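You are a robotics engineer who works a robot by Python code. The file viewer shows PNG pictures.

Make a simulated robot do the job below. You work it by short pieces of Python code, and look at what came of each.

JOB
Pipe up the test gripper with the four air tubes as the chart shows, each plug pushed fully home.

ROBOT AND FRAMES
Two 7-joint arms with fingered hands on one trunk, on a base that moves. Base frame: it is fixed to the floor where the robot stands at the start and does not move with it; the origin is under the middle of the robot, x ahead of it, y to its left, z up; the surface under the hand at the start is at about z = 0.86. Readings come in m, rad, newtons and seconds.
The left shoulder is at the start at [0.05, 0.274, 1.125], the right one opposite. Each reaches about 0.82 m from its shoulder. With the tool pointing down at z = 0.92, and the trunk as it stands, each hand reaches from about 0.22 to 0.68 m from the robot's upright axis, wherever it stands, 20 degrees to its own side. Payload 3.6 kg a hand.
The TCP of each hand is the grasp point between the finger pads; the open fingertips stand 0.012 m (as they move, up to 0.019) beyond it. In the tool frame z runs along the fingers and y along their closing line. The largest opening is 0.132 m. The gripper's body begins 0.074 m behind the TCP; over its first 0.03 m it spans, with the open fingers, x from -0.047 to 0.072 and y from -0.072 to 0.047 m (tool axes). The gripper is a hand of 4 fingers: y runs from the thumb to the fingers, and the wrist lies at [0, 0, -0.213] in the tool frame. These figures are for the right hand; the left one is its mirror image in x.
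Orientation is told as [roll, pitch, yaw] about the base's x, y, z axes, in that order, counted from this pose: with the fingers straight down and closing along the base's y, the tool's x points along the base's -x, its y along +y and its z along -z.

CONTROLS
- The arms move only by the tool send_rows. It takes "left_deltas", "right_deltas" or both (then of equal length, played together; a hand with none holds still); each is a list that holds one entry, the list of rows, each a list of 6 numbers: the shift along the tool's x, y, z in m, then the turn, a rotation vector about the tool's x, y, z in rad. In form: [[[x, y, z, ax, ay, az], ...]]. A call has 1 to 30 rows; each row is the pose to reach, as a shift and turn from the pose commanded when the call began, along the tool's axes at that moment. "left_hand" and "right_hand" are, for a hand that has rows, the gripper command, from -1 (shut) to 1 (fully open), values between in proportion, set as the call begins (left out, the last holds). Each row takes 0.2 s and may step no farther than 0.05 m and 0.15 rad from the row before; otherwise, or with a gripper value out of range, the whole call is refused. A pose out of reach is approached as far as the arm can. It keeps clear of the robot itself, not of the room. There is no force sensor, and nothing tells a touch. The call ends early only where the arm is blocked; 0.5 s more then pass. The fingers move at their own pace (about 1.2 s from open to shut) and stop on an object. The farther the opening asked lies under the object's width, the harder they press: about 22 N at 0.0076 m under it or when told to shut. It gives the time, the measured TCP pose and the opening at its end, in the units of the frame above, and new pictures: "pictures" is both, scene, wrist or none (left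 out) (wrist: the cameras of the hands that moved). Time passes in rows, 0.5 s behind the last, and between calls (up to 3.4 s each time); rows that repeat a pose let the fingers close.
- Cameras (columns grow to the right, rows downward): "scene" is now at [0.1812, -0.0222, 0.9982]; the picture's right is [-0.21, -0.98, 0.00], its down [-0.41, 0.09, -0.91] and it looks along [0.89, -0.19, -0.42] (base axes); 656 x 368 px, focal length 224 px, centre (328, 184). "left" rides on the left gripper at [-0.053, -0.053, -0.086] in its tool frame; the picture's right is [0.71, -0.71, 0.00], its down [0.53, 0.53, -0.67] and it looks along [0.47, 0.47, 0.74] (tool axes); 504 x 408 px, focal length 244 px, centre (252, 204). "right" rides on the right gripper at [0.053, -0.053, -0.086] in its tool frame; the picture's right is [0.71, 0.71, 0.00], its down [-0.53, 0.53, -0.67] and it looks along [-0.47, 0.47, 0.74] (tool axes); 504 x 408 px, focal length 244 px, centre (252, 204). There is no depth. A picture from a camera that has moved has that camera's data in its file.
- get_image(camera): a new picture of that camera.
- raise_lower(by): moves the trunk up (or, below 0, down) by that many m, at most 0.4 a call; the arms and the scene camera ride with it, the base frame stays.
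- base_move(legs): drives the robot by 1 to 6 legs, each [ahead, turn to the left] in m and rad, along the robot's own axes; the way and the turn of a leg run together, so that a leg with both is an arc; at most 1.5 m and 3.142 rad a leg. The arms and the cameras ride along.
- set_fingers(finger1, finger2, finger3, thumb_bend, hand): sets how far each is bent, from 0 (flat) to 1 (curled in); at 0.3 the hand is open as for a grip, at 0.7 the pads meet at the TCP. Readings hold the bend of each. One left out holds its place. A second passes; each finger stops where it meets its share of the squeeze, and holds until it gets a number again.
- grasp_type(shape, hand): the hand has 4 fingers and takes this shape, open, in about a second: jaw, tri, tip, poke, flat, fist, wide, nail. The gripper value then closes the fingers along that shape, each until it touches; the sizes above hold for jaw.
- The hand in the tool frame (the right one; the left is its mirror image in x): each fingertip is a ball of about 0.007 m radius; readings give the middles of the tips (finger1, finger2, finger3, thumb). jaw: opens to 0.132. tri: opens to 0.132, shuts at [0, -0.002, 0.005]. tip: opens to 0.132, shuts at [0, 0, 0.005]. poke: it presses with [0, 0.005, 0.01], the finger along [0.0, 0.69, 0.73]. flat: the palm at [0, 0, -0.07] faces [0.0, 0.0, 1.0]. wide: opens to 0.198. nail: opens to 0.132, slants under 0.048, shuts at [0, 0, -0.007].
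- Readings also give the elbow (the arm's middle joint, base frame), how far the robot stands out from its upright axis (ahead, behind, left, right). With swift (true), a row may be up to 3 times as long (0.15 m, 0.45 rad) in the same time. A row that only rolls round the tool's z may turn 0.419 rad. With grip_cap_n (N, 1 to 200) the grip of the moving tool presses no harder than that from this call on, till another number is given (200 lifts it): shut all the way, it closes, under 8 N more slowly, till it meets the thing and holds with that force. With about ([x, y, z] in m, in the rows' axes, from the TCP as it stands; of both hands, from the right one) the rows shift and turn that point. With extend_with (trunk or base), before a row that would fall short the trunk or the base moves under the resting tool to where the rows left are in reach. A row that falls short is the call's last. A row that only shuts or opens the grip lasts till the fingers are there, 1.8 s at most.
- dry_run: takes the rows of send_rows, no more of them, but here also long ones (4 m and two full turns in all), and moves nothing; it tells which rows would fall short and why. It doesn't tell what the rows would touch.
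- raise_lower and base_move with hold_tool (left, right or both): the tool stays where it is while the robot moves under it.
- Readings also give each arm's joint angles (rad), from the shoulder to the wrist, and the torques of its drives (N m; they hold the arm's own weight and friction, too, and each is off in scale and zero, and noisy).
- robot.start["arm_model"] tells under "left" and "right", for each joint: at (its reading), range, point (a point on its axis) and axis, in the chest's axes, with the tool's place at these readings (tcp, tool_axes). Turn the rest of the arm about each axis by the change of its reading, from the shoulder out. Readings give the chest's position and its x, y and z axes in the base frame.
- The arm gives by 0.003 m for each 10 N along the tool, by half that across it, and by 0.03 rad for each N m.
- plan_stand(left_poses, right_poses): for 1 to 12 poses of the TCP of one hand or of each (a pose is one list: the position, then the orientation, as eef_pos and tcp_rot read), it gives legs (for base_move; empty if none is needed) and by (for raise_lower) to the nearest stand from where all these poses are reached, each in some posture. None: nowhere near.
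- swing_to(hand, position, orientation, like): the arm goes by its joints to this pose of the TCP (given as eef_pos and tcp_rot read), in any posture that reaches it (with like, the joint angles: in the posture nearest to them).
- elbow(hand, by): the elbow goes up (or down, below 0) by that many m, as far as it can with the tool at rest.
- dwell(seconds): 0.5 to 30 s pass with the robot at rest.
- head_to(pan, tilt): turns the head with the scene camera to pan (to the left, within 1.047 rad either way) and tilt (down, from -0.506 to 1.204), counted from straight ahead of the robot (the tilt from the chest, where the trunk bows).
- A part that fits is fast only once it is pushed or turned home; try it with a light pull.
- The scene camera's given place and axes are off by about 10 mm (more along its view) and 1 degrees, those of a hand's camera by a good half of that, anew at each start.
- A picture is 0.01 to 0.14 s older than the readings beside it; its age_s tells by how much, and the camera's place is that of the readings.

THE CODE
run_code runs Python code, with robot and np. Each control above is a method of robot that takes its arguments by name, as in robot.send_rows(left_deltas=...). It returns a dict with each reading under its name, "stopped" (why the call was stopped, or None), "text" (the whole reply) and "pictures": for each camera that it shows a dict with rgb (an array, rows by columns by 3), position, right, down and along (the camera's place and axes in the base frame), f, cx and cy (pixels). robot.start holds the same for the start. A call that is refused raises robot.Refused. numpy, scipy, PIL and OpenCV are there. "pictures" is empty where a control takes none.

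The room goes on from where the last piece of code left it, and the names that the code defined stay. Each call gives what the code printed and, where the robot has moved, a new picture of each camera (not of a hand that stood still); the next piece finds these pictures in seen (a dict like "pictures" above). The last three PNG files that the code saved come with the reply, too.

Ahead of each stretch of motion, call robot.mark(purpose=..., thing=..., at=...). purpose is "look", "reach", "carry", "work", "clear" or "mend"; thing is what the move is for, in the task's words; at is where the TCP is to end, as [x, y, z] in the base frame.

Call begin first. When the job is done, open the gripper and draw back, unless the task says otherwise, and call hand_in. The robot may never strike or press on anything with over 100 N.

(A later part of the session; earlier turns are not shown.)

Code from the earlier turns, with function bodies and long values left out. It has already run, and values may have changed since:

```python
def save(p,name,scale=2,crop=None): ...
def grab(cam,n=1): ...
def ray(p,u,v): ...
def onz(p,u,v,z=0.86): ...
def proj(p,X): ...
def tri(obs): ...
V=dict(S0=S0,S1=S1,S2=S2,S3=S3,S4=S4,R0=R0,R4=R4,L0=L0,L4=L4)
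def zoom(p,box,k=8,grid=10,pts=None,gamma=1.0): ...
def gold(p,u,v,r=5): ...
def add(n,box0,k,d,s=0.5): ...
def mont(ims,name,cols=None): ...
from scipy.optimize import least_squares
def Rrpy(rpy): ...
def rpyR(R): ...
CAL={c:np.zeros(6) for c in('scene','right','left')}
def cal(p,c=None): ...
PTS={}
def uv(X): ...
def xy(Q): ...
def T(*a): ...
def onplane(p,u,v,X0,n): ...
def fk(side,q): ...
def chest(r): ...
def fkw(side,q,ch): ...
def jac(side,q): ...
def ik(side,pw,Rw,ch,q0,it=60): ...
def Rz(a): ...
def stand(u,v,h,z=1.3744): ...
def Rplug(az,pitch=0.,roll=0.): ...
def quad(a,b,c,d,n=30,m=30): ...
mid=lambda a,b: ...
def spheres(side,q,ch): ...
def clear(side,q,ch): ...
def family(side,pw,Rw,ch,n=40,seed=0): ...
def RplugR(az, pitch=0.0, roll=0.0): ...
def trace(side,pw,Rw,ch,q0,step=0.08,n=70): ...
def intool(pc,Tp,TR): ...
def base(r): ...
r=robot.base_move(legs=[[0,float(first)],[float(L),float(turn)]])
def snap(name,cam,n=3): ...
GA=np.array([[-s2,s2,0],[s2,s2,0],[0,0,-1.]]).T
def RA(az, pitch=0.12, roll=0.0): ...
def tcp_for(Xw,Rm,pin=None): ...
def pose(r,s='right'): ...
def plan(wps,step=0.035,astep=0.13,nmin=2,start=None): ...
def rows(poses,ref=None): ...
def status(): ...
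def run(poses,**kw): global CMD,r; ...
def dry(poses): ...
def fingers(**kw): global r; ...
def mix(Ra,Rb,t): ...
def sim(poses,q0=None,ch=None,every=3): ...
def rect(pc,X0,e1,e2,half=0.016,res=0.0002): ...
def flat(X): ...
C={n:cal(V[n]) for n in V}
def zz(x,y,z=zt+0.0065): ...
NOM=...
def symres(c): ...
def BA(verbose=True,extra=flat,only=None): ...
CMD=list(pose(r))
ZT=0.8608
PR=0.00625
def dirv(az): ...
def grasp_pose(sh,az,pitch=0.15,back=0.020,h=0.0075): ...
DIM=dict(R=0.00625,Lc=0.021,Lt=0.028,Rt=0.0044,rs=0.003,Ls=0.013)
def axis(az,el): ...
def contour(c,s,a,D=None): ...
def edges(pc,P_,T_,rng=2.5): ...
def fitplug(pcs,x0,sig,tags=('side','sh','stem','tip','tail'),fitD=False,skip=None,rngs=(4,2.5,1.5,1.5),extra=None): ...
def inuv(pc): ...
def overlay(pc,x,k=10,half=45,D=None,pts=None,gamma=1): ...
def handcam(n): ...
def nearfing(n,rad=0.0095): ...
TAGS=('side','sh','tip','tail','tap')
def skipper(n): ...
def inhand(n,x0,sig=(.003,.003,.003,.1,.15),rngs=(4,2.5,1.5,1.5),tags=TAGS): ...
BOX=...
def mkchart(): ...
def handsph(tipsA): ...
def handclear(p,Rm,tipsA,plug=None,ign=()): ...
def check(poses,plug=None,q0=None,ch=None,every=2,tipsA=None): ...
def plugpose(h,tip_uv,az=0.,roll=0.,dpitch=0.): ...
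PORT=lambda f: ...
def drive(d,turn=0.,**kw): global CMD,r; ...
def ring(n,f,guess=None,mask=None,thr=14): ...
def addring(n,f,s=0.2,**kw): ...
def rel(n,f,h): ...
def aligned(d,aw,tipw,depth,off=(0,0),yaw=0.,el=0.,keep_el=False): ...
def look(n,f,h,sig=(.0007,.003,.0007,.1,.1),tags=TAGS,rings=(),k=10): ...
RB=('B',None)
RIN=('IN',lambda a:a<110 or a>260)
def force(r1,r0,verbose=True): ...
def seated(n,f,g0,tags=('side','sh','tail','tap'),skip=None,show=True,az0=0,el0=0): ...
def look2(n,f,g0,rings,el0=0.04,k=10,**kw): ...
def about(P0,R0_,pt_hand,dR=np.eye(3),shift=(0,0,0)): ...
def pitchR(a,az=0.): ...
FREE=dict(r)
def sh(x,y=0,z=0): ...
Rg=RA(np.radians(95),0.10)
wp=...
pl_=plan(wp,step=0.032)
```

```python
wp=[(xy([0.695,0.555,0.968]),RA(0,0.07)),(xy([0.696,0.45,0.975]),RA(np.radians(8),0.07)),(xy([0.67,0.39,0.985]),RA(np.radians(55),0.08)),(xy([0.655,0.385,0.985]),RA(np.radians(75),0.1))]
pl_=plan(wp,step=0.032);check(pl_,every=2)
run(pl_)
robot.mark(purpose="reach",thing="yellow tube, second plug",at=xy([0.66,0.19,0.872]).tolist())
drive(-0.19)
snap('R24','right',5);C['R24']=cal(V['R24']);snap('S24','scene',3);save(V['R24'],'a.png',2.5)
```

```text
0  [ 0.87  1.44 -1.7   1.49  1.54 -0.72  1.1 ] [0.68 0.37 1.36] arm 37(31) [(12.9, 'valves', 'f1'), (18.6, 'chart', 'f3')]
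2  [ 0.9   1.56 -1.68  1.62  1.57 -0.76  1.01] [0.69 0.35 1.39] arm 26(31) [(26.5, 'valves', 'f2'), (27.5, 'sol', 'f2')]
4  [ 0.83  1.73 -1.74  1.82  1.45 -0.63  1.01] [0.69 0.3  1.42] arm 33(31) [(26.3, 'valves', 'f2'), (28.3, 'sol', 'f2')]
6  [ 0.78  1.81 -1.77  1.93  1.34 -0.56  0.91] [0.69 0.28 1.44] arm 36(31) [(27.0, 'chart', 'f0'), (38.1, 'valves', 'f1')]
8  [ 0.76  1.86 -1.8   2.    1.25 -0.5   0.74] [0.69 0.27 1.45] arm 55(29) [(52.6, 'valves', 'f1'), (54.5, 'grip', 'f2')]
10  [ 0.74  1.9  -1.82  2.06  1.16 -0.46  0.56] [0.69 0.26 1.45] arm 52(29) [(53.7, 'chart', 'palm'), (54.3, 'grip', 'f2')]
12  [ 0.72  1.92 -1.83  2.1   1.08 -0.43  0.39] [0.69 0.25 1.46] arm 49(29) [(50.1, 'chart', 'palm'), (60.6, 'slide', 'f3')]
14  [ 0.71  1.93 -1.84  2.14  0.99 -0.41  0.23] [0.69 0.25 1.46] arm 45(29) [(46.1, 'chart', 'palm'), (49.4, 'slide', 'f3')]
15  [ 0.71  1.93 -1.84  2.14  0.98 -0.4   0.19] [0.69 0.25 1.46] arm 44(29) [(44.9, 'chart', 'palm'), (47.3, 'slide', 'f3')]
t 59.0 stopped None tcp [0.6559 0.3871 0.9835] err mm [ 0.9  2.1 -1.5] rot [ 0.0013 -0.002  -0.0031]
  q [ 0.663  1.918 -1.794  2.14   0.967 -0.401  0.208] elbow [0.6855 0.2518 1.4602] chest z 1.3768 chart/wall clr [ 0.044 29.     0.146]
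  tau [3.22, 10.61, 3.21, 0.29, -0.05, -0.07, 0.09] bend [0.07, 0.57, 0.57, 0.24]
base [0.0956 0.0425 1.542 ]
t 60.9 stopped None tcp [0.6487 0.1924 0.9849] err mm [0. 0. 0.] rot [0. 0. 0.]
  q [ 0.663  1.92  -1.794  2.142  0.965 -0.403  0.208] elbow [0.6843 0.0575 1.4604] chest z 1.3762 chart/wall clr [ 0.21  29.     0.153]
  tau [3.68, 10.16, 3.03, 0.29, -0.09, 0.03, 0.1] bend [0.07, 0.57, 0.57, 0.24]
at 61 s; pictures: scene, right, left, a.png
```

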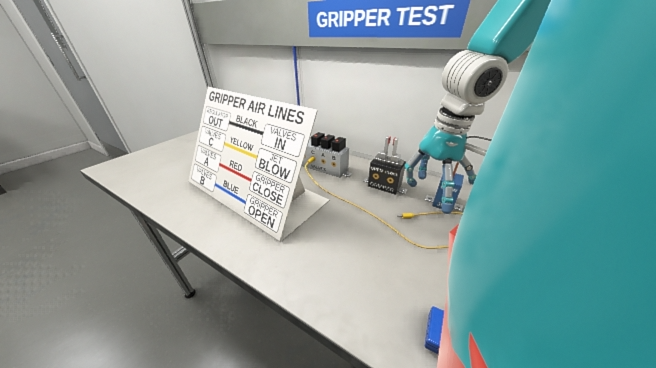

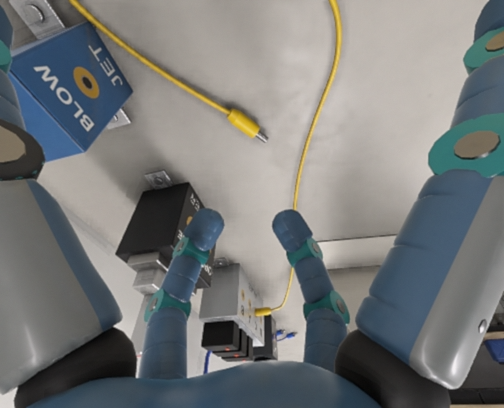

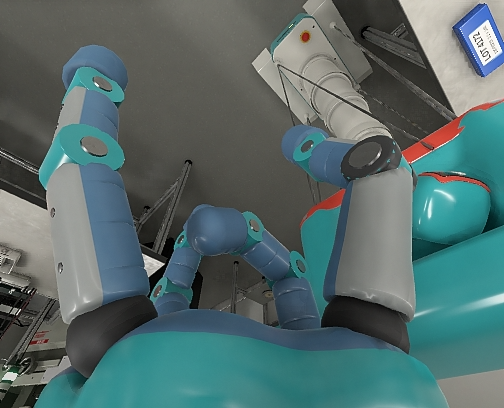

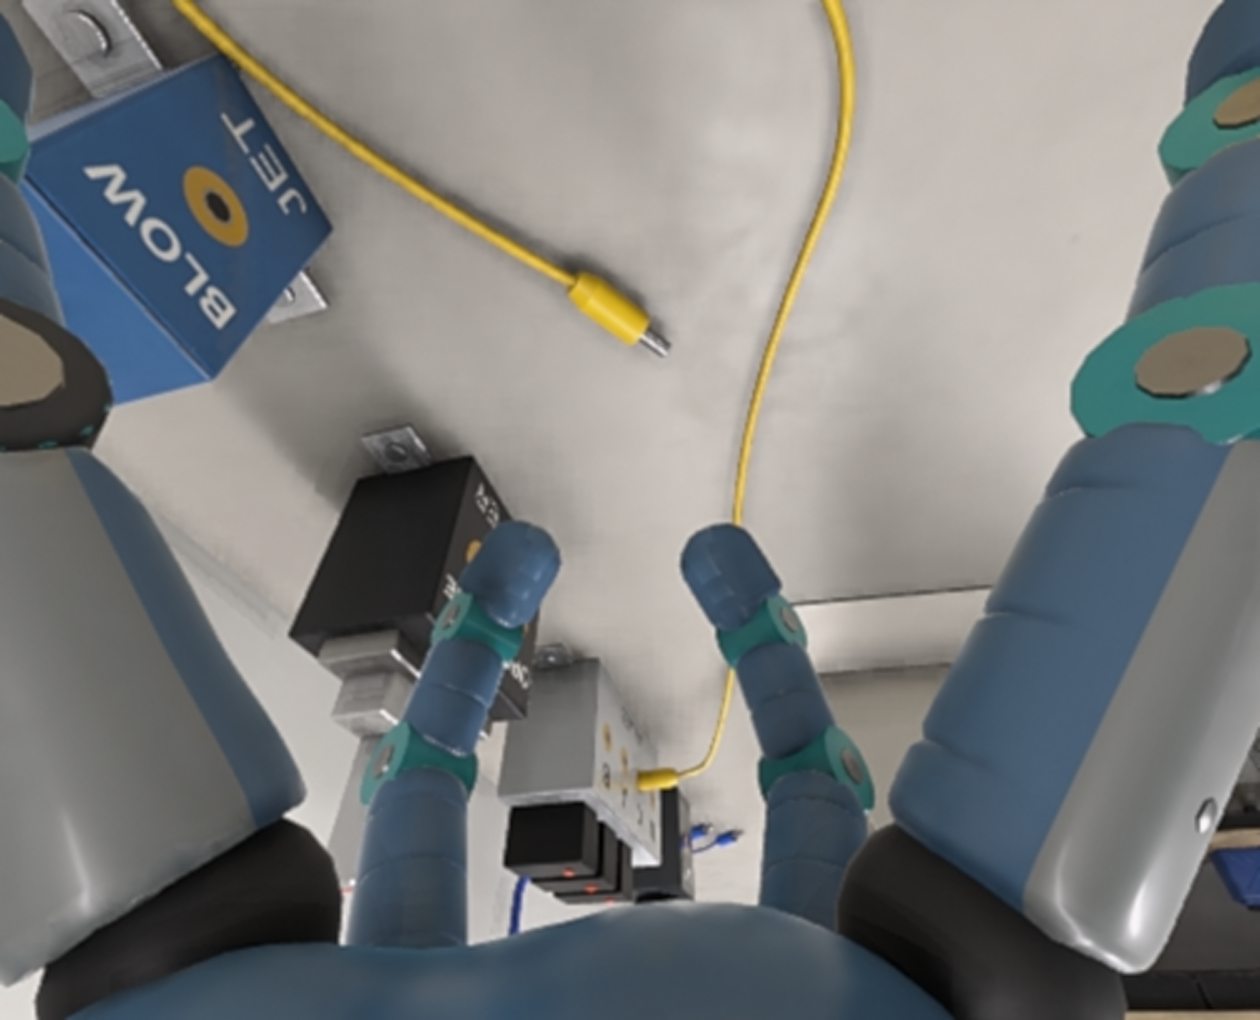

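```python
addring('R24','BLOW');add('R24',(0,0),2.5,dict(jetFL=(332,230),grFR=(473,456)),0.6);BA(only=['BLOW','CLOSE','OPEN','C','jetFL'])
def lying(n,tail,shoulder,k=2.5,show='a.png',tags=TAGS,z=None,skip=None):
    pc=inuv(C[n]);z=z or ZT+PR;a=onz(pc,tail[0]/k,tail[1]/k,z);b=onz(pc,shoulder[0]/k,shoulder[1]/k,z);az=np.arctan2(*(b-a)[[1,0]])
    o=fitplug([pc],[*b,az,0],np.array([.004,.004,.0004,.2,.02]),tags=tags,skip=skip);x=o[0]
    print('plug shoulder',x[:3],'az %.1f el %.1f'%tuple(np.degrees(x[3:])),'rms %.2f'%o[3],'picked len %.1f'%(np.linalg.norm(b-a)*1e3))
    if show: overlay(pc,x,9,40).save(show)
    return x
y1=lying('R24',(577,283),(640,330))
BOX.update(jetfl=([.755,.169,.86],[.781,.187,.8675]),grfl=([.757,.251,.86],[.785,.27,.8675]))
print([uv(onz(C['R24'],a/2.5,b/2.5,0.863)) for a,b in((305,270),(327,305),(270,322),(410,426),(362,435))])
tipsA=np.array(r['right_fingertips'])@GA
PIN=GA@np.array([0.0115,0,-0.005])
for daz in(0,0.1,0.2):
  for pit in (0.05,0.1):
    gp,Rg=grasp_pose(y1,y1[3]+daz,pit,back=0.017);print(daz,pit,uv(gp),uv(gp+Rg@GA@tipsA[3]),handclear(gp,Rg,tipsA,ign=('table',)))
```

```text
R24 BLOW px [87.   82.93] R 9.21 mad 0.07 n 72 off mm [ 0.    1.53 -2.59]
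R0 rms 0.18 [-0.3  0.   0.3  0.4 -0.4 -0. ] []
R13 rms 0.08 [-0.1 -0.1  0.   0.  -0.   0.1] []
R24 rms 0.35 [-1.3 -0.1 -0.3  0.3 -0.6 -0.1] []
R4 rms 0.31 [ 0.1  0.1  0.1 -0.5  0.5  0.2] []
R7 rms 0.15 [ 0.6 -0.4 -0.1  0.1  0.5  0.2] []
sym [ 0.2 -1.   0.8  0.6 -0.3  1.5  0.7  0.4  0.4 -1.3 -2.2 -1.5  0.3  0.9 -0.4  0.7]
scene [ 0.0016  0.003   0.0056  0.0256 -0.0051  0.0057] [0.0005 0.0006 0.0004 0.0012 0.0011 0.0008]
right [ 0.0033  0.0009  0.0031  0.0105 -0.0087 -0.006 ] [0.0002 0.0005 0.0006 0.0011 0.0012 0.0014]
BLOW [0.7413 0.1451 0.9044] [0.0006 0.0004 0.0006]
C [0.7414 0.5596 0.9044] [0.0007 0.0005 0.0006]
CLOSE [0.7413 0.2928 0.9045] [0.0006 0.0005 0.0006]
OPEN [0.7414 0.3366 0.9045] [0.0006 0.0005 0.0006]
jetFL [0.7421 0.1691 0.8609] [0.0008 0.0005 0.0009]
plug shoulder [0.6542 0.2264 0.867 ] az 126.5 el -0.4 rms 0.33 picked len 27.6
[array([0.7583, 0.1778, 0.863 ]), array([0.7589, 0.1909, 0.863 ]), array([0.7832, 0.1913, 0.863 ]), array([0.759 , 0.2477, 0.863 ]), array([0.7815, 0.2468, 0.863 ])]
0 0.05 [0.6713 0.2033 0.8727] [0.7658 0.1889 0.878 ] [(2.7, 'jetfl', 'f3'), (10.1, 'jet', 'cam'), (15.3, 'noz', 'cam')]
0 0.1 [0.6714 0.2032 0.8721] [0.7661 0.1886 0.874 ] [(-1.3, 'jetfl', 'f3'), (4.9, 'jet', 'cam'), (14.7, 'noz', 'cam')]
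0.1 0.05 [0.6735 0.2052 0.8727] [0.769  0.2002 0.878 ] [(4.4, 'jet', 'cam'), (8.9, 'jetfl', 'f3'), (9.7, 'noz', 'cam')]
0.1 0.1 [0.6737 0.205  0.8721] [0.7693 0.1999 0.874 ] [(-1.4, 'jet', 'cam'), (6.5, 'jetfl', 'f3'), (8.2, 'noz', 'cam')]
0.2 0.05 [0.6755 0.2072 0.8727] [0.7711 0.2118 0.878 ] [(0.8, 'jet', 'cam'), (6.4, 'noz', 'cam'), (6.9, 'stalk', 'cam')]
0.2 0.1 [0.6757 0.2071 0.8721] [0.7714 0.2116 0.874 ] [(-4.7, 'jet', 'cam'), (3.0, 'stalk', 'cam'), (4.8, 'noz', 'cam')]
at 61 s; pictures: a.png
```

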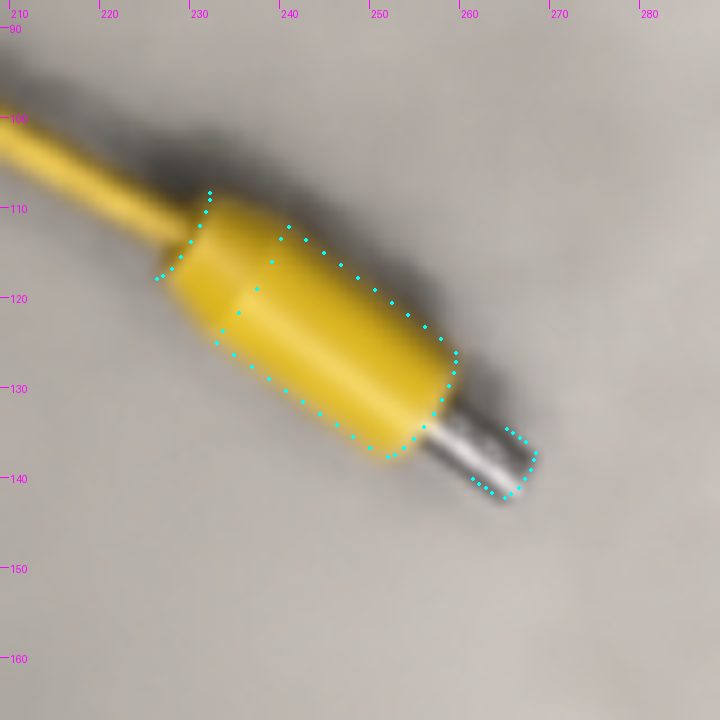

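```python
BOX['jetfl']=([.757,.169,.86],[.784,.192,.8675]);BOX['grfl']=([.757,.246,.86],[.785,.27,.8675])
gp,Rg=grasp_pose(y1,y1[3]+0.03,0.03,back=0.017)
wp=[(xy([0.64,0.212,0.975]),mix(CMD[1],Rg,.6)),(xy([0.655,0.212,0.95]),Rg),(gp+[0,0,0.03],Rg)]
pl_=plan(wp,step=0.025);check(pl_+[(gp+[0,0,0.015],Rg),(gp,Rg)],every=1)
```

```text
0  [ 0.67  1.9  -1.79  2.13  1.   -0.42  0.11] [0.68 0.06 1.46] arm 204(29) [(43.8, 'noz', 'f3'), (51.5, 'jet', 'f3')]
1  [ 0.69  1.89 -1.78  2.12  1.05 -0.43 -0.04] [0.68 0.06 1.45] arm 197(29) [(33.5, 'noz', 'f3'), (46.9, 'jet', 'f3')]
2  [ 0.7   1.87 -1.78  2.11  1.1  -0.44 -0.19] [0.68 0.06 1.45] arm 191(29) [(25.9, 'noz', 'f3'), (41.8, 'jet', 'f3')]
3  [ 0.71  1.86 -1.78  2.09  1.14 -0.45 -0.34] [0.69 0.07 1.45] arm 187(29) [(20.7, 'noz', 'f3'), (36.5, 'jet', 'f3')]
4  [ 0.72  1.84 -1.79  2.08  1.17 -0.46 -0.49] [0.69 0.07 1.44] arm 185(29) [(20.9, 'noz', 'f3'), (31.2, 'jet', 'f3')]
5  [ 0.72  1.83 -1.79  2.05  1.2  -0.46 -0.63] [0.69 0.07 1.44] arm 185(29) [(25.2, 'jet', 'f3'), (25.8, 'noz', 'f3')]
6  [ 0.72  1.8  -1.81  2.01  1.24 -0.45 -0.8 ] [0.69 0.08 1.43] arm 186(29) [(21.1, 'jet', 'f3'), (34.6, 'noz', 'f3')]
7  [ 0.72  1.77 -1.82  1.97  1.29 -0.43 -0.96] [0.69 0.09 1.43] arm 189(29) [(23.4, 'jet', 'f3'), (36.1, 'noz', 'cam')]
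8  [ 0.71  1.73 -1.84  1.91  1.3  -0.4  -1.01] [0.69 0.09 1.42] arm 195(25) [(21.1, 'noz', 'cam'), (21.6, 'jet', 'f3')]
9  [ 0.67  1.67 -1.85  1.83  1.31 -0.35 -1.02] [0.69 0.1  1.4 ] arm 201(23) [(8.2, 'noz', 'cam'), (17.2, 'jet', 'f3')]
10  [ 0.65  1.64 -1.86  1.79  1.32 -0.32 -1.04] [0.69 0.1  1.39] arm 205(23) [(4.3, 'noz', 'cam'), (14.9, 'jet', 'f3')]
11  [ 0.63  1.59 -1.86  1.74  1.31 -0.3  -1.02] [0.69 0.11 1.38] arm 206(23) [(5.3, 'noz', 'cam'), (14.3, 'table', 'f2')]
12  [ 0.62  1.55 -1.86  1.69  1.3  -0.28 -1.  ] [0.69 0.12 1.36] arm 208(23) [(-0.7, 'table', 'f2'), (4.1, 'jetfl', 'f3')]
at 61 s; pictures: none, as the robot has not moved
```

```python
gp,Rg=grasp_pose(y1,y1[3]-0.03,0.0,back=0.016)
wp=[(xy([0.638,0.214,0.972]),mix(CMD[1],Rg,.6)),(xy([0.652,0.214,0.945]),Rg),(gp+[0,0,0.028],Rg)]
pl_=plan(wp,step=0.025);check(pl_+[(gp+[0,0,0.015],Rg),(gp,Rg)],every=3)
run(pl_)
snap('R25','right',5);C['R25']=cal(V['R25']);save(V['R25'],'b.png',2.5)
def refit(n,x,show='a.png',tags=TAGS):
    pc=inuv(C[n]);o=fitplug([pc],[x[0],x[1],ZT+PR,x[3],0],np.array([.003,.003,.0004,.1,.02]),tags=tags,skip=skipper(n),rngs=(5,3,2,1.5));y=o[0]
    print('plug shoulder',y[:3],'az %.1f el %.1f'%tuple(np.degrees(y[3:])),'rms %.2f'%o[3],'moved mm',np.round((y-x)[:3]*1e3,1));overlay(pc,y,9,40).save(show);return y
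y1=refit('R25',y1)
```

```text
0  [ 0.68  1.9  -1.78  2.13  1.01 -0.42  0.11] [0.68 0.06 1.46] arm 202(29) [(44.0, 'noz', 'f3'), (52.0, 'jet', 'f3')]
3  [ 0.72  1.84 -1.78  2.08  1.14 -0.48 -0.35] [0.69 0.07 1.44] arm 182(29) [(23.5, 'noz', 'f3'), (35.3, 'jet', 'f3')]
6  [ 0.73  1.75 -1.81  1.97  1.24 -0.48 -0.81] [0.69 0.09 1.42] arm 184(29) [(18.1, 'jet', 'f3'), (39.9, 'stalk', 'f3')]
9  [ 0.66  1.62 -1.86  1.79  1.27 -0.36 -0.91] [0.69 0.11 1.39] arm 198(23) [(9.4, 'jet', 'f3'), (11.7, 'noz', 'cam')]
11  [ 0.62  1.54 -1.86  1.71  1.25 -0.32 -0.88] [0.69 0.12 1.36] arm 201(23) [(-0.9, 'table', 'f2'), (6.5, 'jetfl', 'f3')]
t 63.2 stopped None tcp [0.6702 0.2042 0.8981] err mm [ 0.3  0.4 -3.2] rot [-0.0004  0.0031 -0.0039]
  q [ 0.627  1.632 -1.819  1.796  1.276 -0.365 -0.925] elbow [0.6898 0.1069 1.3884] chest z 1.377 chart/wall clr [ 0.198 23.     0.141]
  tau [4.83, 11.37, 2.64, 0.14, -0.06, -0.11, 0.08] bend [0.07, 0.57, 0.57, 0.24]
plug shoulder [0.6551 0.2255 0.867 ] az 126.1 el -0.7 rms 0.34 moved mm [ 0.9 -0.9  0. ]
at 63 s; pictures: scene, right, b.png, a.png
```

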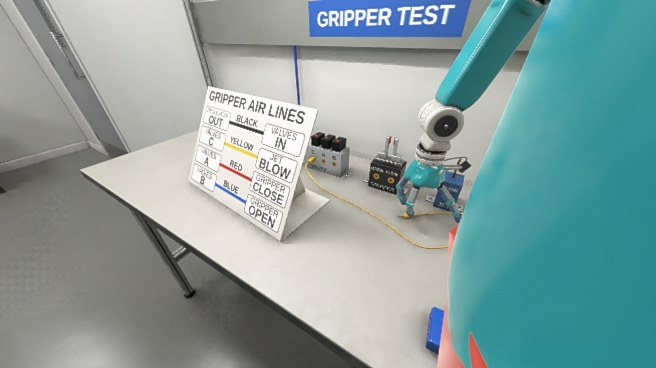

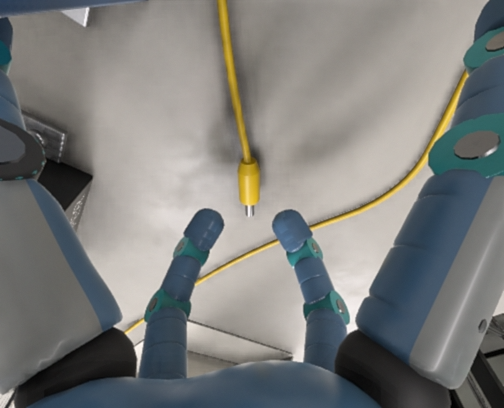

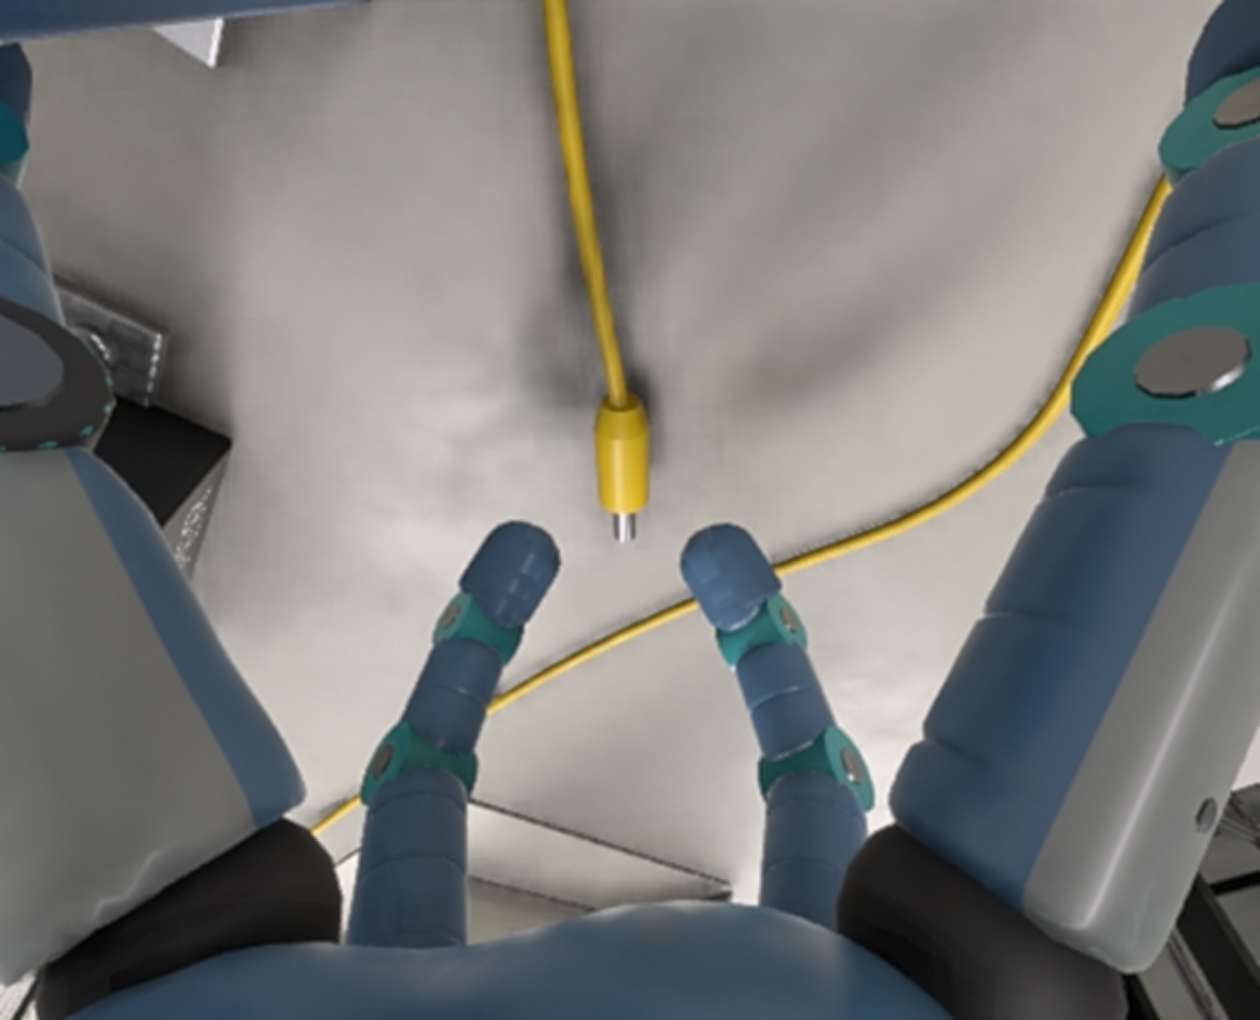

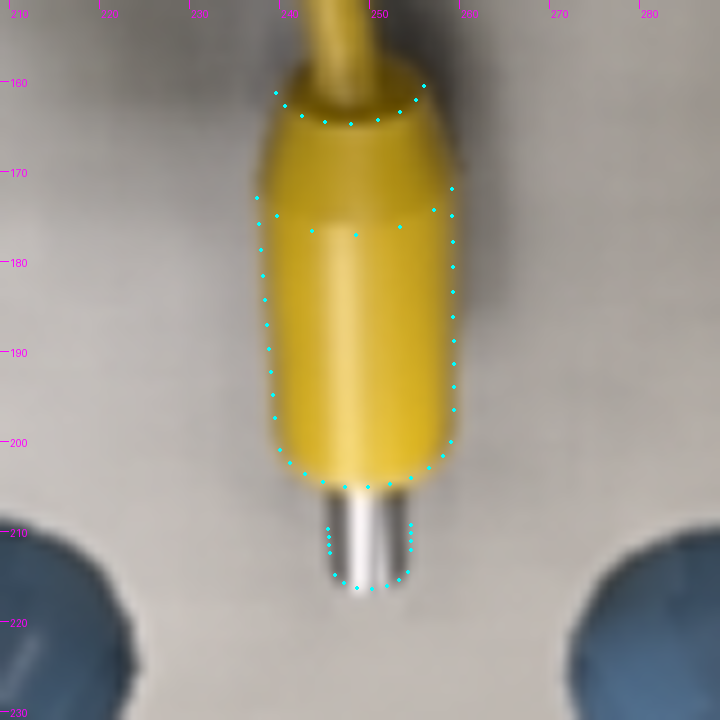

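```python
DIM['Lc']=0.0216
def actual(n):
    p,Rm=pose(V[n]['r']);p2=V[n]['position']-Rm@NOM['position'];print('reading vs camera mm',np.round(uv(p-p2)*1e3,1));return (p+p2)/2,Rm
def rebase(n):
    global CMD
    CMD=[actual(n)[0],CMD[1]]
rebase('R25')
gp,Rg=grasp_pose(y1,y1[3]-0.03,0.0,back=0.016,h=0.0072)
run(plan([(gp,Rg)],step=0.012))
fingers(finger2=0.70,finger3=0.70);status()
snap('R26','right',4)
robot.mark(purpose="carry",thing="yellow plug to JET BLOW",at=xy([0.69,0.145,0.912]).tolist())
run(plan([(CMD[0]+xy([-0.012,0.008,0.02]),CMD[1]),(CMD[0]+xy([-0.035,0.015,0.055]),CMD[1])],step=0.02))
snap('R27','right',4)
Tp,TR=pose(V['R26']['r']);e=(xy([*y1[:2],0.867])-Tp)@TR@GA;print(e,np.array(r['right_fingertips'])@GA)
h26=inhand('R26',[*e,0.02,0],sig=(.003,.003,.0007,.1,.1));h27=inhand('R27',h26,sig=(.002,.003,.002,.1,.15))
mont([overlay(handcam(n),h,9,40) for n,h in(('R26',h26),('R27',h27))],'a.png')
```

```text
reading vs camera mm [-0.2  0.1 -2.3]
t 64.3 stopped None tcp [0.6711 0.2032 0.8723] err mm [ 0.5  0.5 -0.7] rot [-0.0004  0.0031  0.0037]
  q [ 0.586  1.552 -1.815  1.717  1.248 -0.33  -0.892] elbow [0.6867 0.1115 1.3647] chest z 1.377 chart/wall clr [ 0.201 23.     0.143]
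  tau [4.87, 12.03, 2.6, 0.05, -0.06, -0.09, 0.15] bend [0.07, 0.57, 0.57, 0.24]
None [0.07, 0.63, 0.63, 0.24] tips(n,l,up) mm [[-68.0, 67.4, 8.7], [11.5, 11.3, -9.3], [11.5, -11.2, -9.1], [-67.5, -67.4, 8.7]]
t 65.6 stopped None tcp [0.6707 0.204  0.8767] err mm [0.1 1.2 3.7] rot [0.0035 0.0024 0.0037]
  q [ 0.588  1.56  -1.813  1.724  1.246 -0.33  -0.894] elbow [0.6903 0.1174 1.3664] chest z 1.3767 chart/wall clr [ 0.201 23.     0.144]
  tau [3.63, 10.07, 1.42, -0.17, 0.08, -0.33, 0.0] bend [0.07, 0.63, 0.63, 0.24]
t 66.9 stopped None tcp [0.6353 0.2172 0.9288] err mm [-0.3 -0.6  0.8] rot [-0.0026  0.0025  0.0037]
  q [ 0.651  1.686 -1.751  1.962  1.138 -0.49  -0.749] elbow [0.6904 0.103  1.4032] chest z 1.3765 chart/wall clr [ 0.176 23.     0.144]
  tau [5.66, 10.63, 3.29, 0.12, 0.09, -0.09, 0.01] bend [0.07, 0.63, 0.63, 0.24]
[ 0.0265  0.0007 -0.0098] [[-0.068   0.0674  0.0087]
 [ 0.0105  0.0107 -0.0086]
 [ 0.0115 -0.0112 -0.0091]
 [-0.0675 -0.0674  0.0087]]
R26 shoulder mm [23.7  0.3 -9.8] yaw,el deg [ 1.3 -1. ] tip [ 36.7   0.6 -10. ] sd [0.7 0.1 0.6 0.8 0.6] rms 0.37
R27 shoulder mm [23.4  0.3 -9.2] yaw,el deg [2.2 0.8] tip [36.4  0.8 -9. ] sd [1.2 0.1 1.1 0.8 0.9] rms 0.36
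at 67 s; pictures: scene, right, a.png
```

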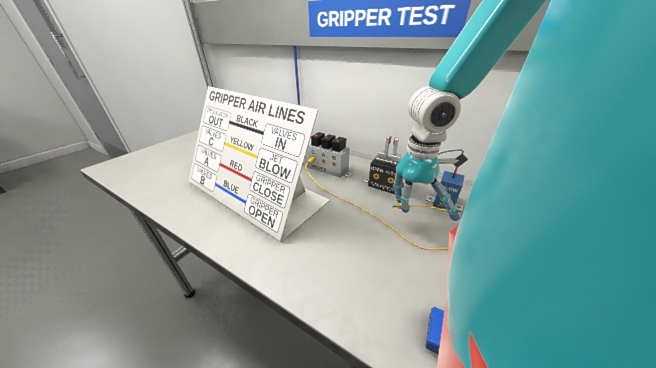

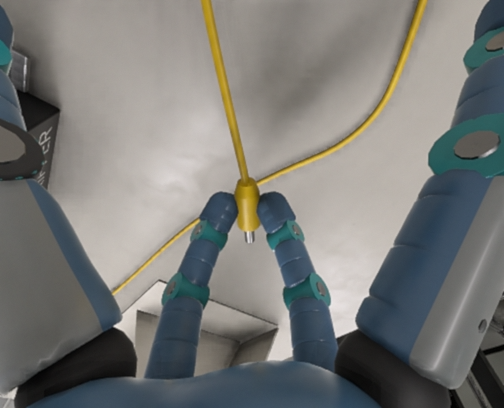

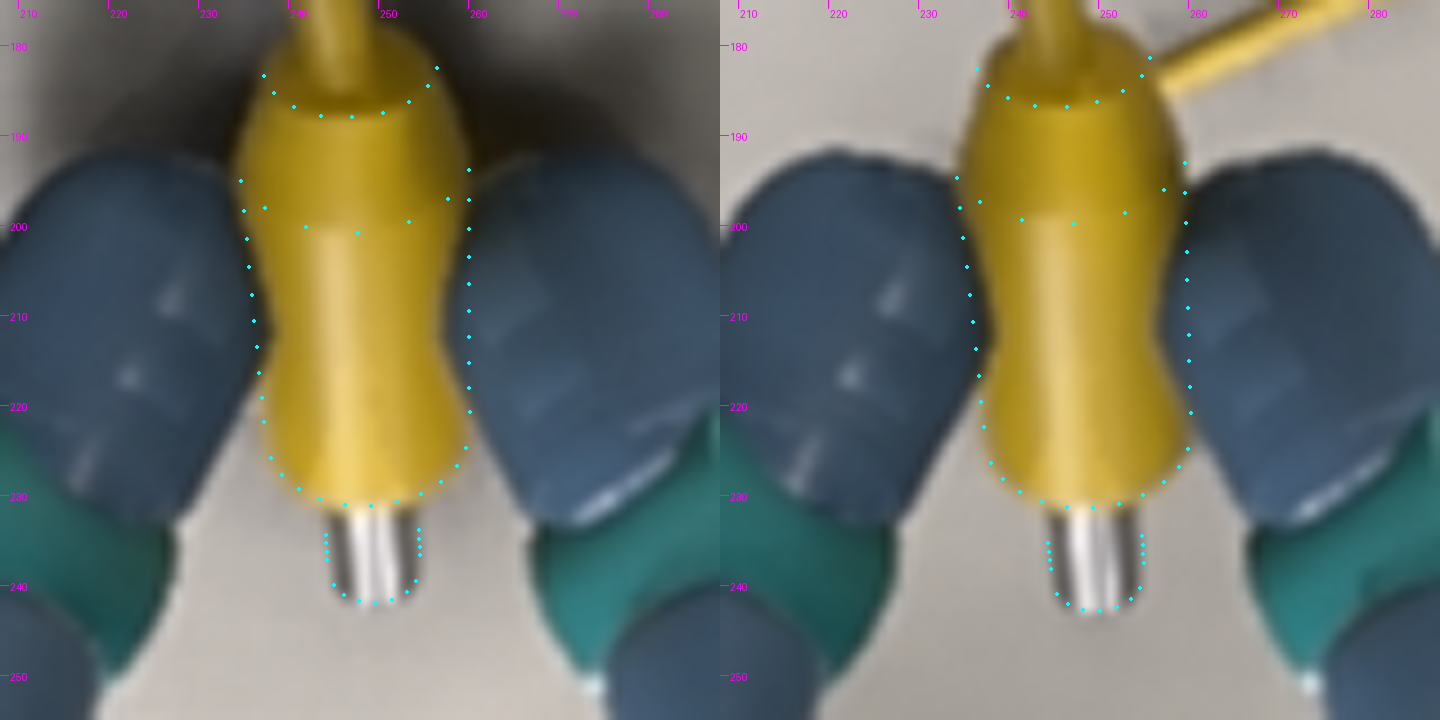

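```python
def handsph(tipsA):
    S=[];L=[]
    for j,t in enumerate(tipsA):
        rr=np.hypot(*t[:2]);o=np.r_[t[:2]/rr,0];mcp=o*.033+[0,0,.075]
        pip=o*np.interp(rr,[.009,.016,.022,.03,.073,.096],[.033,.0358,.046,.05,.059,.069])+[0,0,np.interp(rr,[.014,.03,.073,.096],[.031,.0345,.04,.05])]
        for a in np.linspace(0,1,6): S.append(np.r_[t*(1-a)+pip*a,.0075+.001*a]);L.append('f%d'%j)
        for a in np.linspace(0,1,5): S.append(np.r_[pip*(1-a)+mcp*a,.0088]);L.append('k%d'%j)
    for a in np.linspace(0,2*np.pi,24,endpoint=False):
        for zz_ in(.088,.105,.12): S.append([.033*np.cos(a),.033*np.sin(a),zz_,.014]);L.append('palm')
    S.append([-.076,0,.097,.02]);L.append('cam');S.append([-.06,0,.11,.02]);L.append('cam')
    return np.array(S),L
h=h27;RO=np.radians(30)
wp=[(xy([0.635,0.195,0.935]),RA(np.radians(70),0,RO*0.3)),plugpose(h,[0.70,0.155,0.922],np.radians(15),RO*0.9,0.04),plugpose(h,PORT('BLOW')+[-0.008,0,0.001],0,RO,0.06)]
pl_=plan(wp,step=0.025);check(pl_,h,every=2);dry(pl_)
tipsA=np.array(r['right_fingertips'])@GA
for dep in(0.004,0.006,0.008): print(dep,handclear(*plugpose(h,PORT('BLOW')+[dep,0,0],0,RO,0.06),tipsA))
```

```text
0  [ 0.65  1.68 -1.75  1.96  1.16 -0.48 -0.7 ] [0.69 0.1  1.4 ] arm 176(23) [(19.9, 'jet', 'f3'), (49.4, 'stalk', 'f3')]
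2  [ 0.63  1.7  -1.74  1.95  1.27 -0.45 -0.57] [0.69 0.1  1.41] arm 182(23) [(16.4, 'jet', 'f3'), (41.4, 'stalk', 'f3')]
4  [ 0.61  1.72 -1.74  1.94  1.37 -0.4  -0.45] [0.69 0.09 1.41] arm 193(25) [(29.3, 'jet', 'f3'), (48.9, 'noz', 'f3')]
6  [ 0.58  1.74 -1.74  1.93  1.48 -0.34 -0.34] [0.69 0.09 1.41] arm 204(29) [(45.6, 'jet', 'f3'), (56.2, 'table', 'f2')]
8  [ 0.54  1.76 -1.75  1.93  1.6  -0.24 -0.26] [0.69 0.08 1.42] arm 218(29) [(56.0, 'noz', 'palm'), (56.0, 'table', 'f2')]
10  [ 0.41  1.78 -1.7   1.94  1.93 -0.08 -0.4 ] [0.69 0.07 1.42] arm 242(29) [(44.6, 'noz', 'palm'), (55.2, 'table', 'f2')]
12  [-0.49  1.75 -0.79  1.91  2.52 -0.05 -0.87] [0.69 0.02 1.41] arm 267(30) [(37.3, 'noz', 'palm'), (47.9, 'jet', 'k2')]
14  [-0.9   1.6  -0.35  1.88  2.66 -0.05 -0.92] [ 0.68 -0.03  1.4 ] arm 291(30) [(33.8, 'noz', 'palm'), (41.0, 'jet', 'k2')]
16  [-1.02  1.46 -0.19  1.85  2.71 -0.04 -0.89] [ 0.67 -0.07  1.38] arm 309(30) [(33.8, 'noz', 'palm'), (35.6, 'jet', 'k2')]
18  [-0.99  1.34 -0.18  1.8   2.77  0.03 -0.84] [ 0.66 -0.1   1.36] arm 323(30) [(16.2, 'jet', 'plug'), (21.2, 'table', 'f3')]
19  [-0.98  1.32 -0.18  1.78  2.78  0.05 -0.82] [ 0.66 -0.1   1.35] arm 324(31) [(8.7, 'jet', 'plug'), (16.2, 'table', 'f3')]
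every row is in reach
right fingertips at the last pose, as now bent (base frame): [[0.652, 0.118, 0.954], [0.722, 0.064, 0.911], [0.719, 0.045, 0.9], [0.632, 0.003, 0.886]]
0.004 [(1.9, 'jet', 'k1'), (12.9, 'noz', 'k1'), (15.2, 'table', 'f3')]
0.006 [(0.2, 'jet', 'k1'), (11.6, 'noz', 'k1'), (15.2, 'table', 'f3')]
0.008 [(-1.3, 'jet', 'k1'), (10.4, 'noz', 'k1'), (15.2, 'table', 'f3')]
at 67 s; pictures: scene
```

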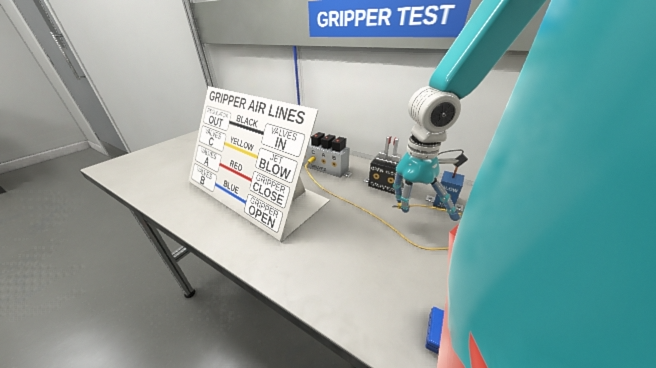

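```python
RO=np.radians(-30)
wp=[(xy([0.632,0.20,0.935]),RA(np.radians(70),0,RO*0.2)),plugpose(h,[0.70,0.16,0.922],np.radians(15),RO*0.9,0.04),plugpose(h,PORT('BLOW')+[-0.008,0,0.001],0,RO,0.06)]
pl_=plan(wp,step=0.025);check(pl_,h,every=3)
for dep in(0.004,0.006,0.008): print(dep,handclear(*plugpose(h,PORT('BLOW')+[dep,0,0],0,RO,0.06),tipsA))
res_=robot.dry_run(right_deltas=[rows(pl_)]);print(res_['text'])
assert 'every row' in res_['text']
run(pl_);FREE=dict(r)
snap('R28','right',5);C['R28']=cal(V['R28']);save(V['R28'],'b.png',2.5)
h28=inhand('R28',h,sig=(.001,.003,.001,.1,.1),tags=('side','sh','tail','tap'))
overlay(handcam('R28'),h28,10,50,pts=proj(C['R28'],[PTS['BLOW']]),gamma=.75).save('a.png')
```

```text
0  [ 0.64  1.68 -1.74  1.97  1.1  -0.5  -0.63] [0.69 0.1  1.4 ] arm 175(23) [(20.5, 'jet', 'f3'), (49.8, 'stalk', 'f3')]
3  [ 0.59  1.69 -1.68  2.02  0.99 -0.57 -0.18] [0.69 0.1  1.4 ] arm 177(23) [(25.5, 'jet', 'f3'), (46.2, 'stalk', 'f3')]
6  [ 0.55  1.69 -1.63  2.05  0.93 -0.63  0.23] [0.69 0.09 1.4 ] arm 179(23) [(49.9, 'jet', 'f3'), (57.0, 'table', 'f1')]
9  [ 0.53  1.67 -1.6   2.06  0.96 -0.75  0.56] [0.69 0.1  1.39] arm 172(23) [(56.1, 'table', 'f1'), (80.2, 'jet', 'f3')]
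12  [ 0.54  1.63 -1.58  2.01  1.08 -0.89  0.8 ] [0.69 0.1  1.38] arm 159(23) [(53.7, 'table', 'f1'), (66.9, 'jet', 'k2')]
15  [ 0.54  1.59 -1.57  1.91  1.25 -0.99  0.98] [0.69 0.11 1.37] arm 149(23) [(41.9, 'table', 'f0'), (50.7, 'jet', 'plug')]
18  [ 0.52  1.53 -1.57  1.66  1.52 -1.01  0.99] [0.69 0.12 1.36] arm 156(23) [(16.7, 'jet', 'plug'), (18.7, 'table', 'f0')]
19  [ 0.51  1.51 -1.56  1.59  1.57 -1.02  0.97] [0.69 0.12 1.35] arm 161(23) [(8.7, 'jet', 'plug'), (13.2, 'table', 'f0')]
0.004 [(2.9, 'jet', 'k2'), (12.2, 'table', 'f0'), (14.2, 'noz', 'k2')]
0.006 [(1.2, 'jet', 'k2'), (12.2, 'table', 'f0'), (12.8, 'noz', 'k2')]
0.008 [(-0.4, 'jet', 'k2'), (11.5, 'noz', 'k2'), (12.2, 'table', 'f0')]
every row is in reach
right fingertips at the last pose, as now bent (base frame): [[0.653, 0.131, 0.883], [0.722, 0.063, 0.901], [0.719, 0.044, 0.911], [0.634, 0.016, 0.95]]
t 71.4 stopped None tcp [0.6956 0.1504 0.9129] err mm [-1.   1.2  1.4] rot [-0.0003  0.0031  0.0007]
  q [ 0.518  1.518 -1.574  1.595  1.578 -1.014  0.967] elbow [0.6853 0.1214 1.3536] chest z 1.3784 chart/wall clr [ 0.161 23.     0.139]
  tau [5.61, 12.54, 3.06, -0.58, -0.06, -0.26, 0.06] bend [0.07, 0.63, 0.63, 0.24]
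R28 shoulder mm [23.6  0.4 -8.8] yaw,el deg [2.1 3.1] tip [36.6  0.8 -8.1] sd [0.8 0.2 0.7 1.6 0.9] rms 0.12
at 71 s; pictures: scene, right, b.png, a.png
```

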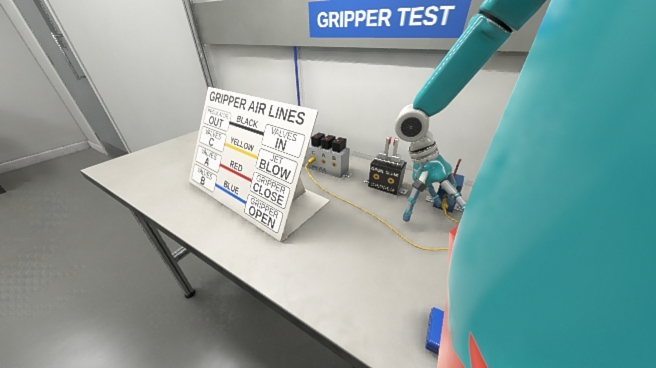

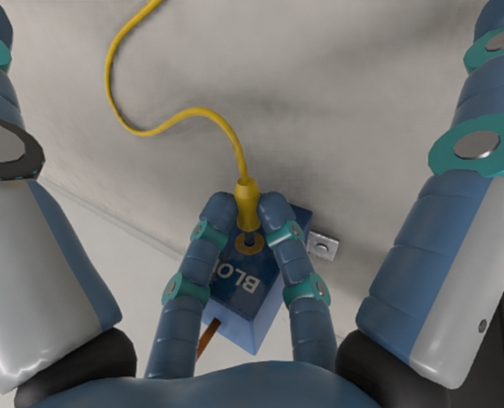

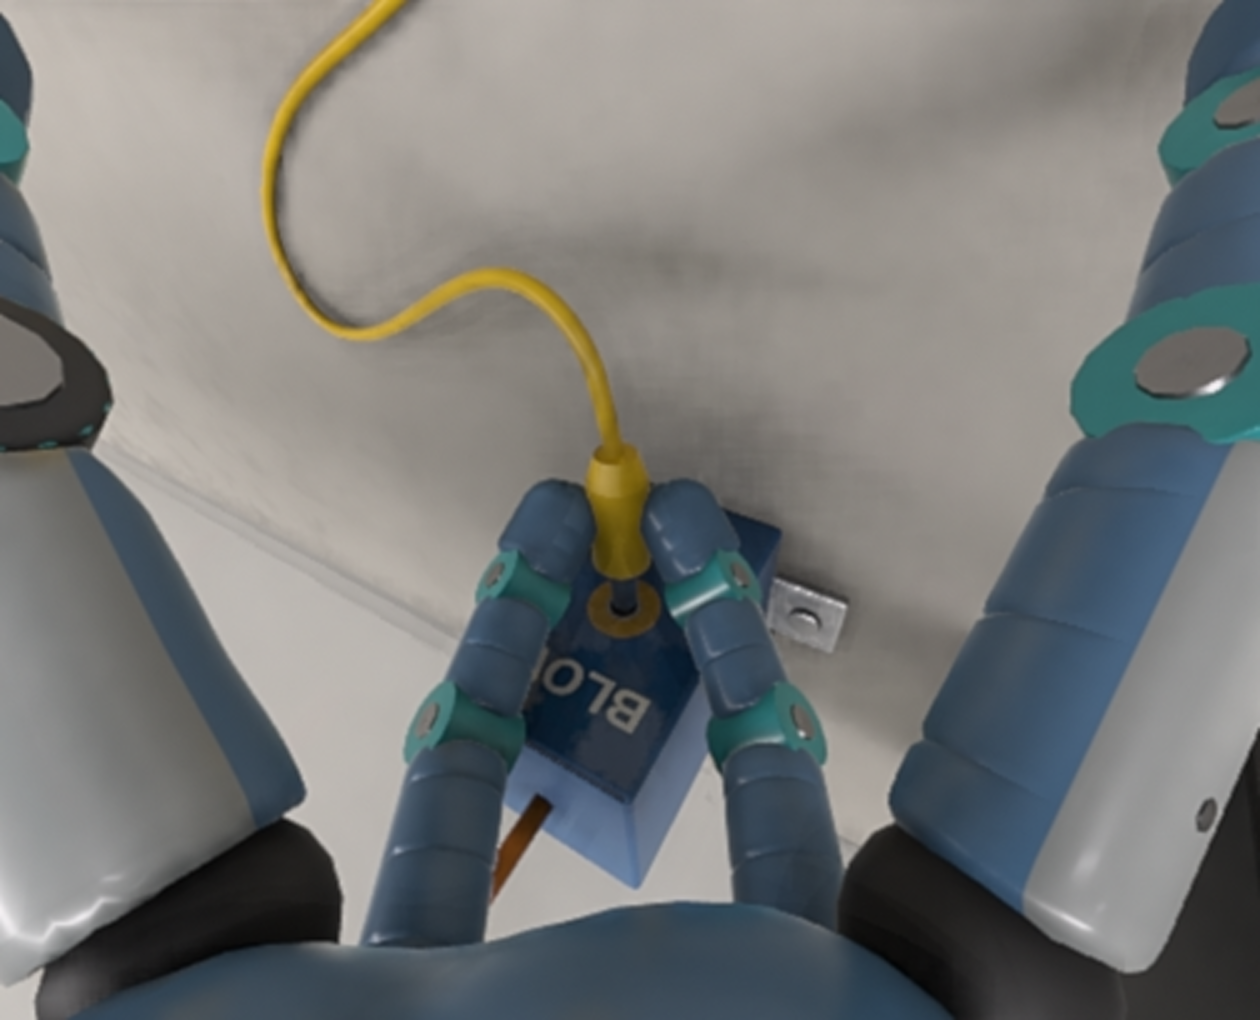

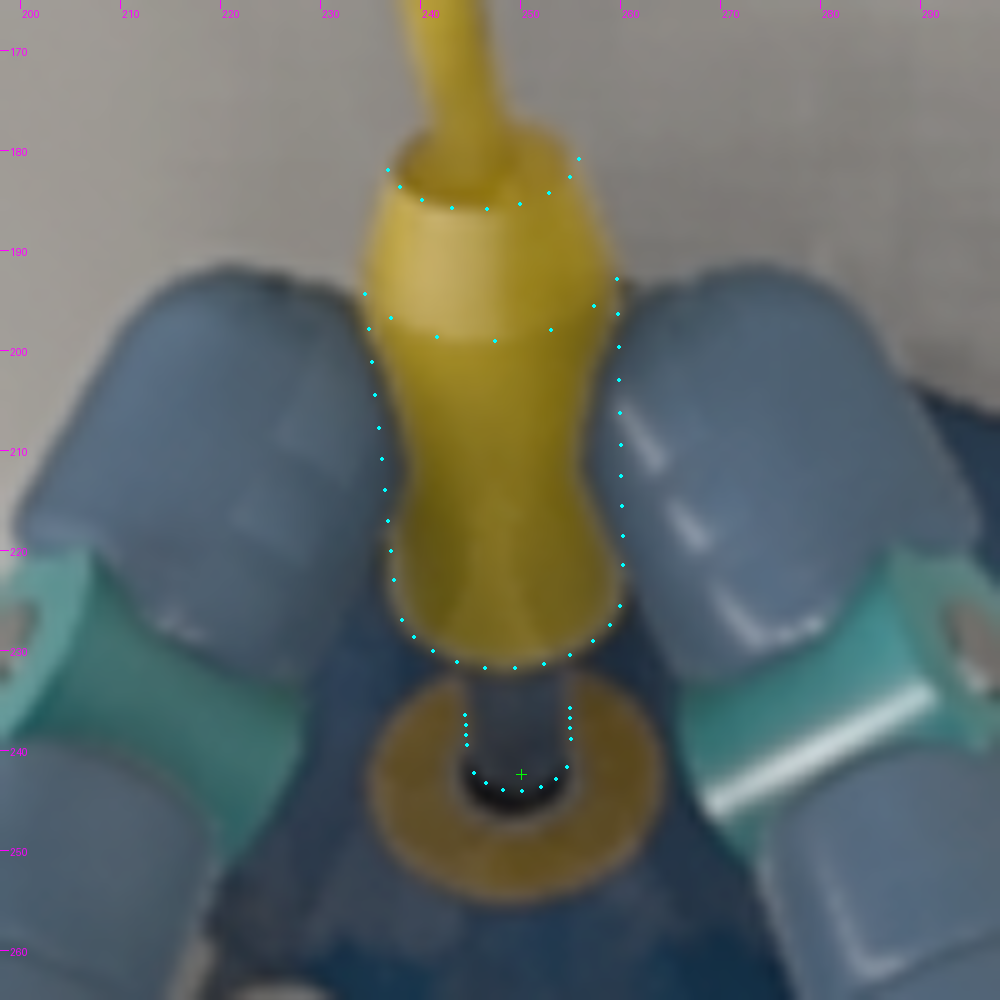

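```python
def fixview(n,rings,extra=(),s0=.0007):
    px=[ring(n,g,mask=m) for g,m in rings]+[e[1] for e in extra];X=np.array([PTS[g] for g,m in rings]+[PTS[e[0]] for e in extra]);c0=CAL['right']
    sg=np.array([.15]*len(rings)+[.6]*len(extra))[:,None]
    s=least_squares(lambda x:np.r_[((proj(cal(V[n],c0+x),X)-px)/sg).ravel(),x/[s0,s0,s0,.001,.001,.001]],np.zeros(6),x_scale=1e-3)
    C[n]=cal(V[n],c0+s.x);print('view shift',np.round(s.x*1e3,2))
fixview('R28',[('BLOW',lambda a:not 200<a<290)],extra=[('jetFL',np.array([781,530])/2.5)])
d,aw,tipw=rel('R28','BLOW',h28);BASE=[CMD[0].copy(),CMD[1].copy()];HH=h28
al=lambda x,z=0:aligned(d,aw,tipw,x,off=(0,z),el=0.07)
print(handclear(*al(0.006),tipsA))
robot.mark(purpose="work",thing="yellow plug into JET BLOW",at=al(0.013)[0].tolist())
run([al(x) for x in(-0.005,-0.002,0.001,0.004,0.0065,0.0085)]);force(r,FREE)
RBL=('BLOW',lambda a:10<a<130)
snap('R29','right',5);C['R29']=cal(V['R29']);fixview('R29',[RBL])
x29=seated('R29','BLOW',0.007,el0=0.07);overlay(inuv(C['R29']),x29,10,45,pts=proj(C['R29'],[PTS['BLOW']]),gamma=.7).save('a.png')
```

```text
R28 BLOW px [249.71 242.57] R 9.03 mad 0.04 n 55 off mm [ 0.   -0.18  0.17]
view shift [ 0.23 -0.05 -0.05  0.01  0.09  0.01]
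tip-port mm [-7.09  2.35  2.99] plug yaw,el deg [2.8 4.8]
[(0.6, 'jet', 'k2'), (11.7, 'table', 'f0'), (12.4, 'noz', 'k2')]
t 73.1 stopped None tcp [0.713  0.1501 0.9108] err mm [0.6 1.5 1.8] rot [-0.0019 -0.0027 -0.0031]
  q [ 0.497  1.508 -1.559  1.504  1.662 -1.014  0.888] elbow [0.686  0.1181 1.3494] chest z 1.3785 chart/wall clr [ 0.175 23.     0.13 ]
  tau [6.06, 13.43, 3.09, -0.94, -0.13, -0.25, 0.05] bend [0.07, 0.68, 0.68, 0.24]
force by the hand (u,v,z) N [0.4 0.4 0.7] resid [ 0.12  0.53 -0.17 -0.16  0.02  0.01 -0.01]
R29 BLOW px [249.32 230.27] R 8.97 mad 0.04 n 22 off mm [-0.   -1.27 -0.05]
view shift [ 1.01  0.43 -0.02 -0.12  0.28 -0.03]
R29 BLOW gap mm 12.8 yaw,el [-2.9 -9.2] sd [0.9 0.4 0.5 1.5 1. ] rms 0.23 fingertips on plug (axial,lat,up) [[-8.9, 5.8, -6.2], [-9.5, -5.0, -0.1]]
at 73 s; pictures: scene, right, a.png
```

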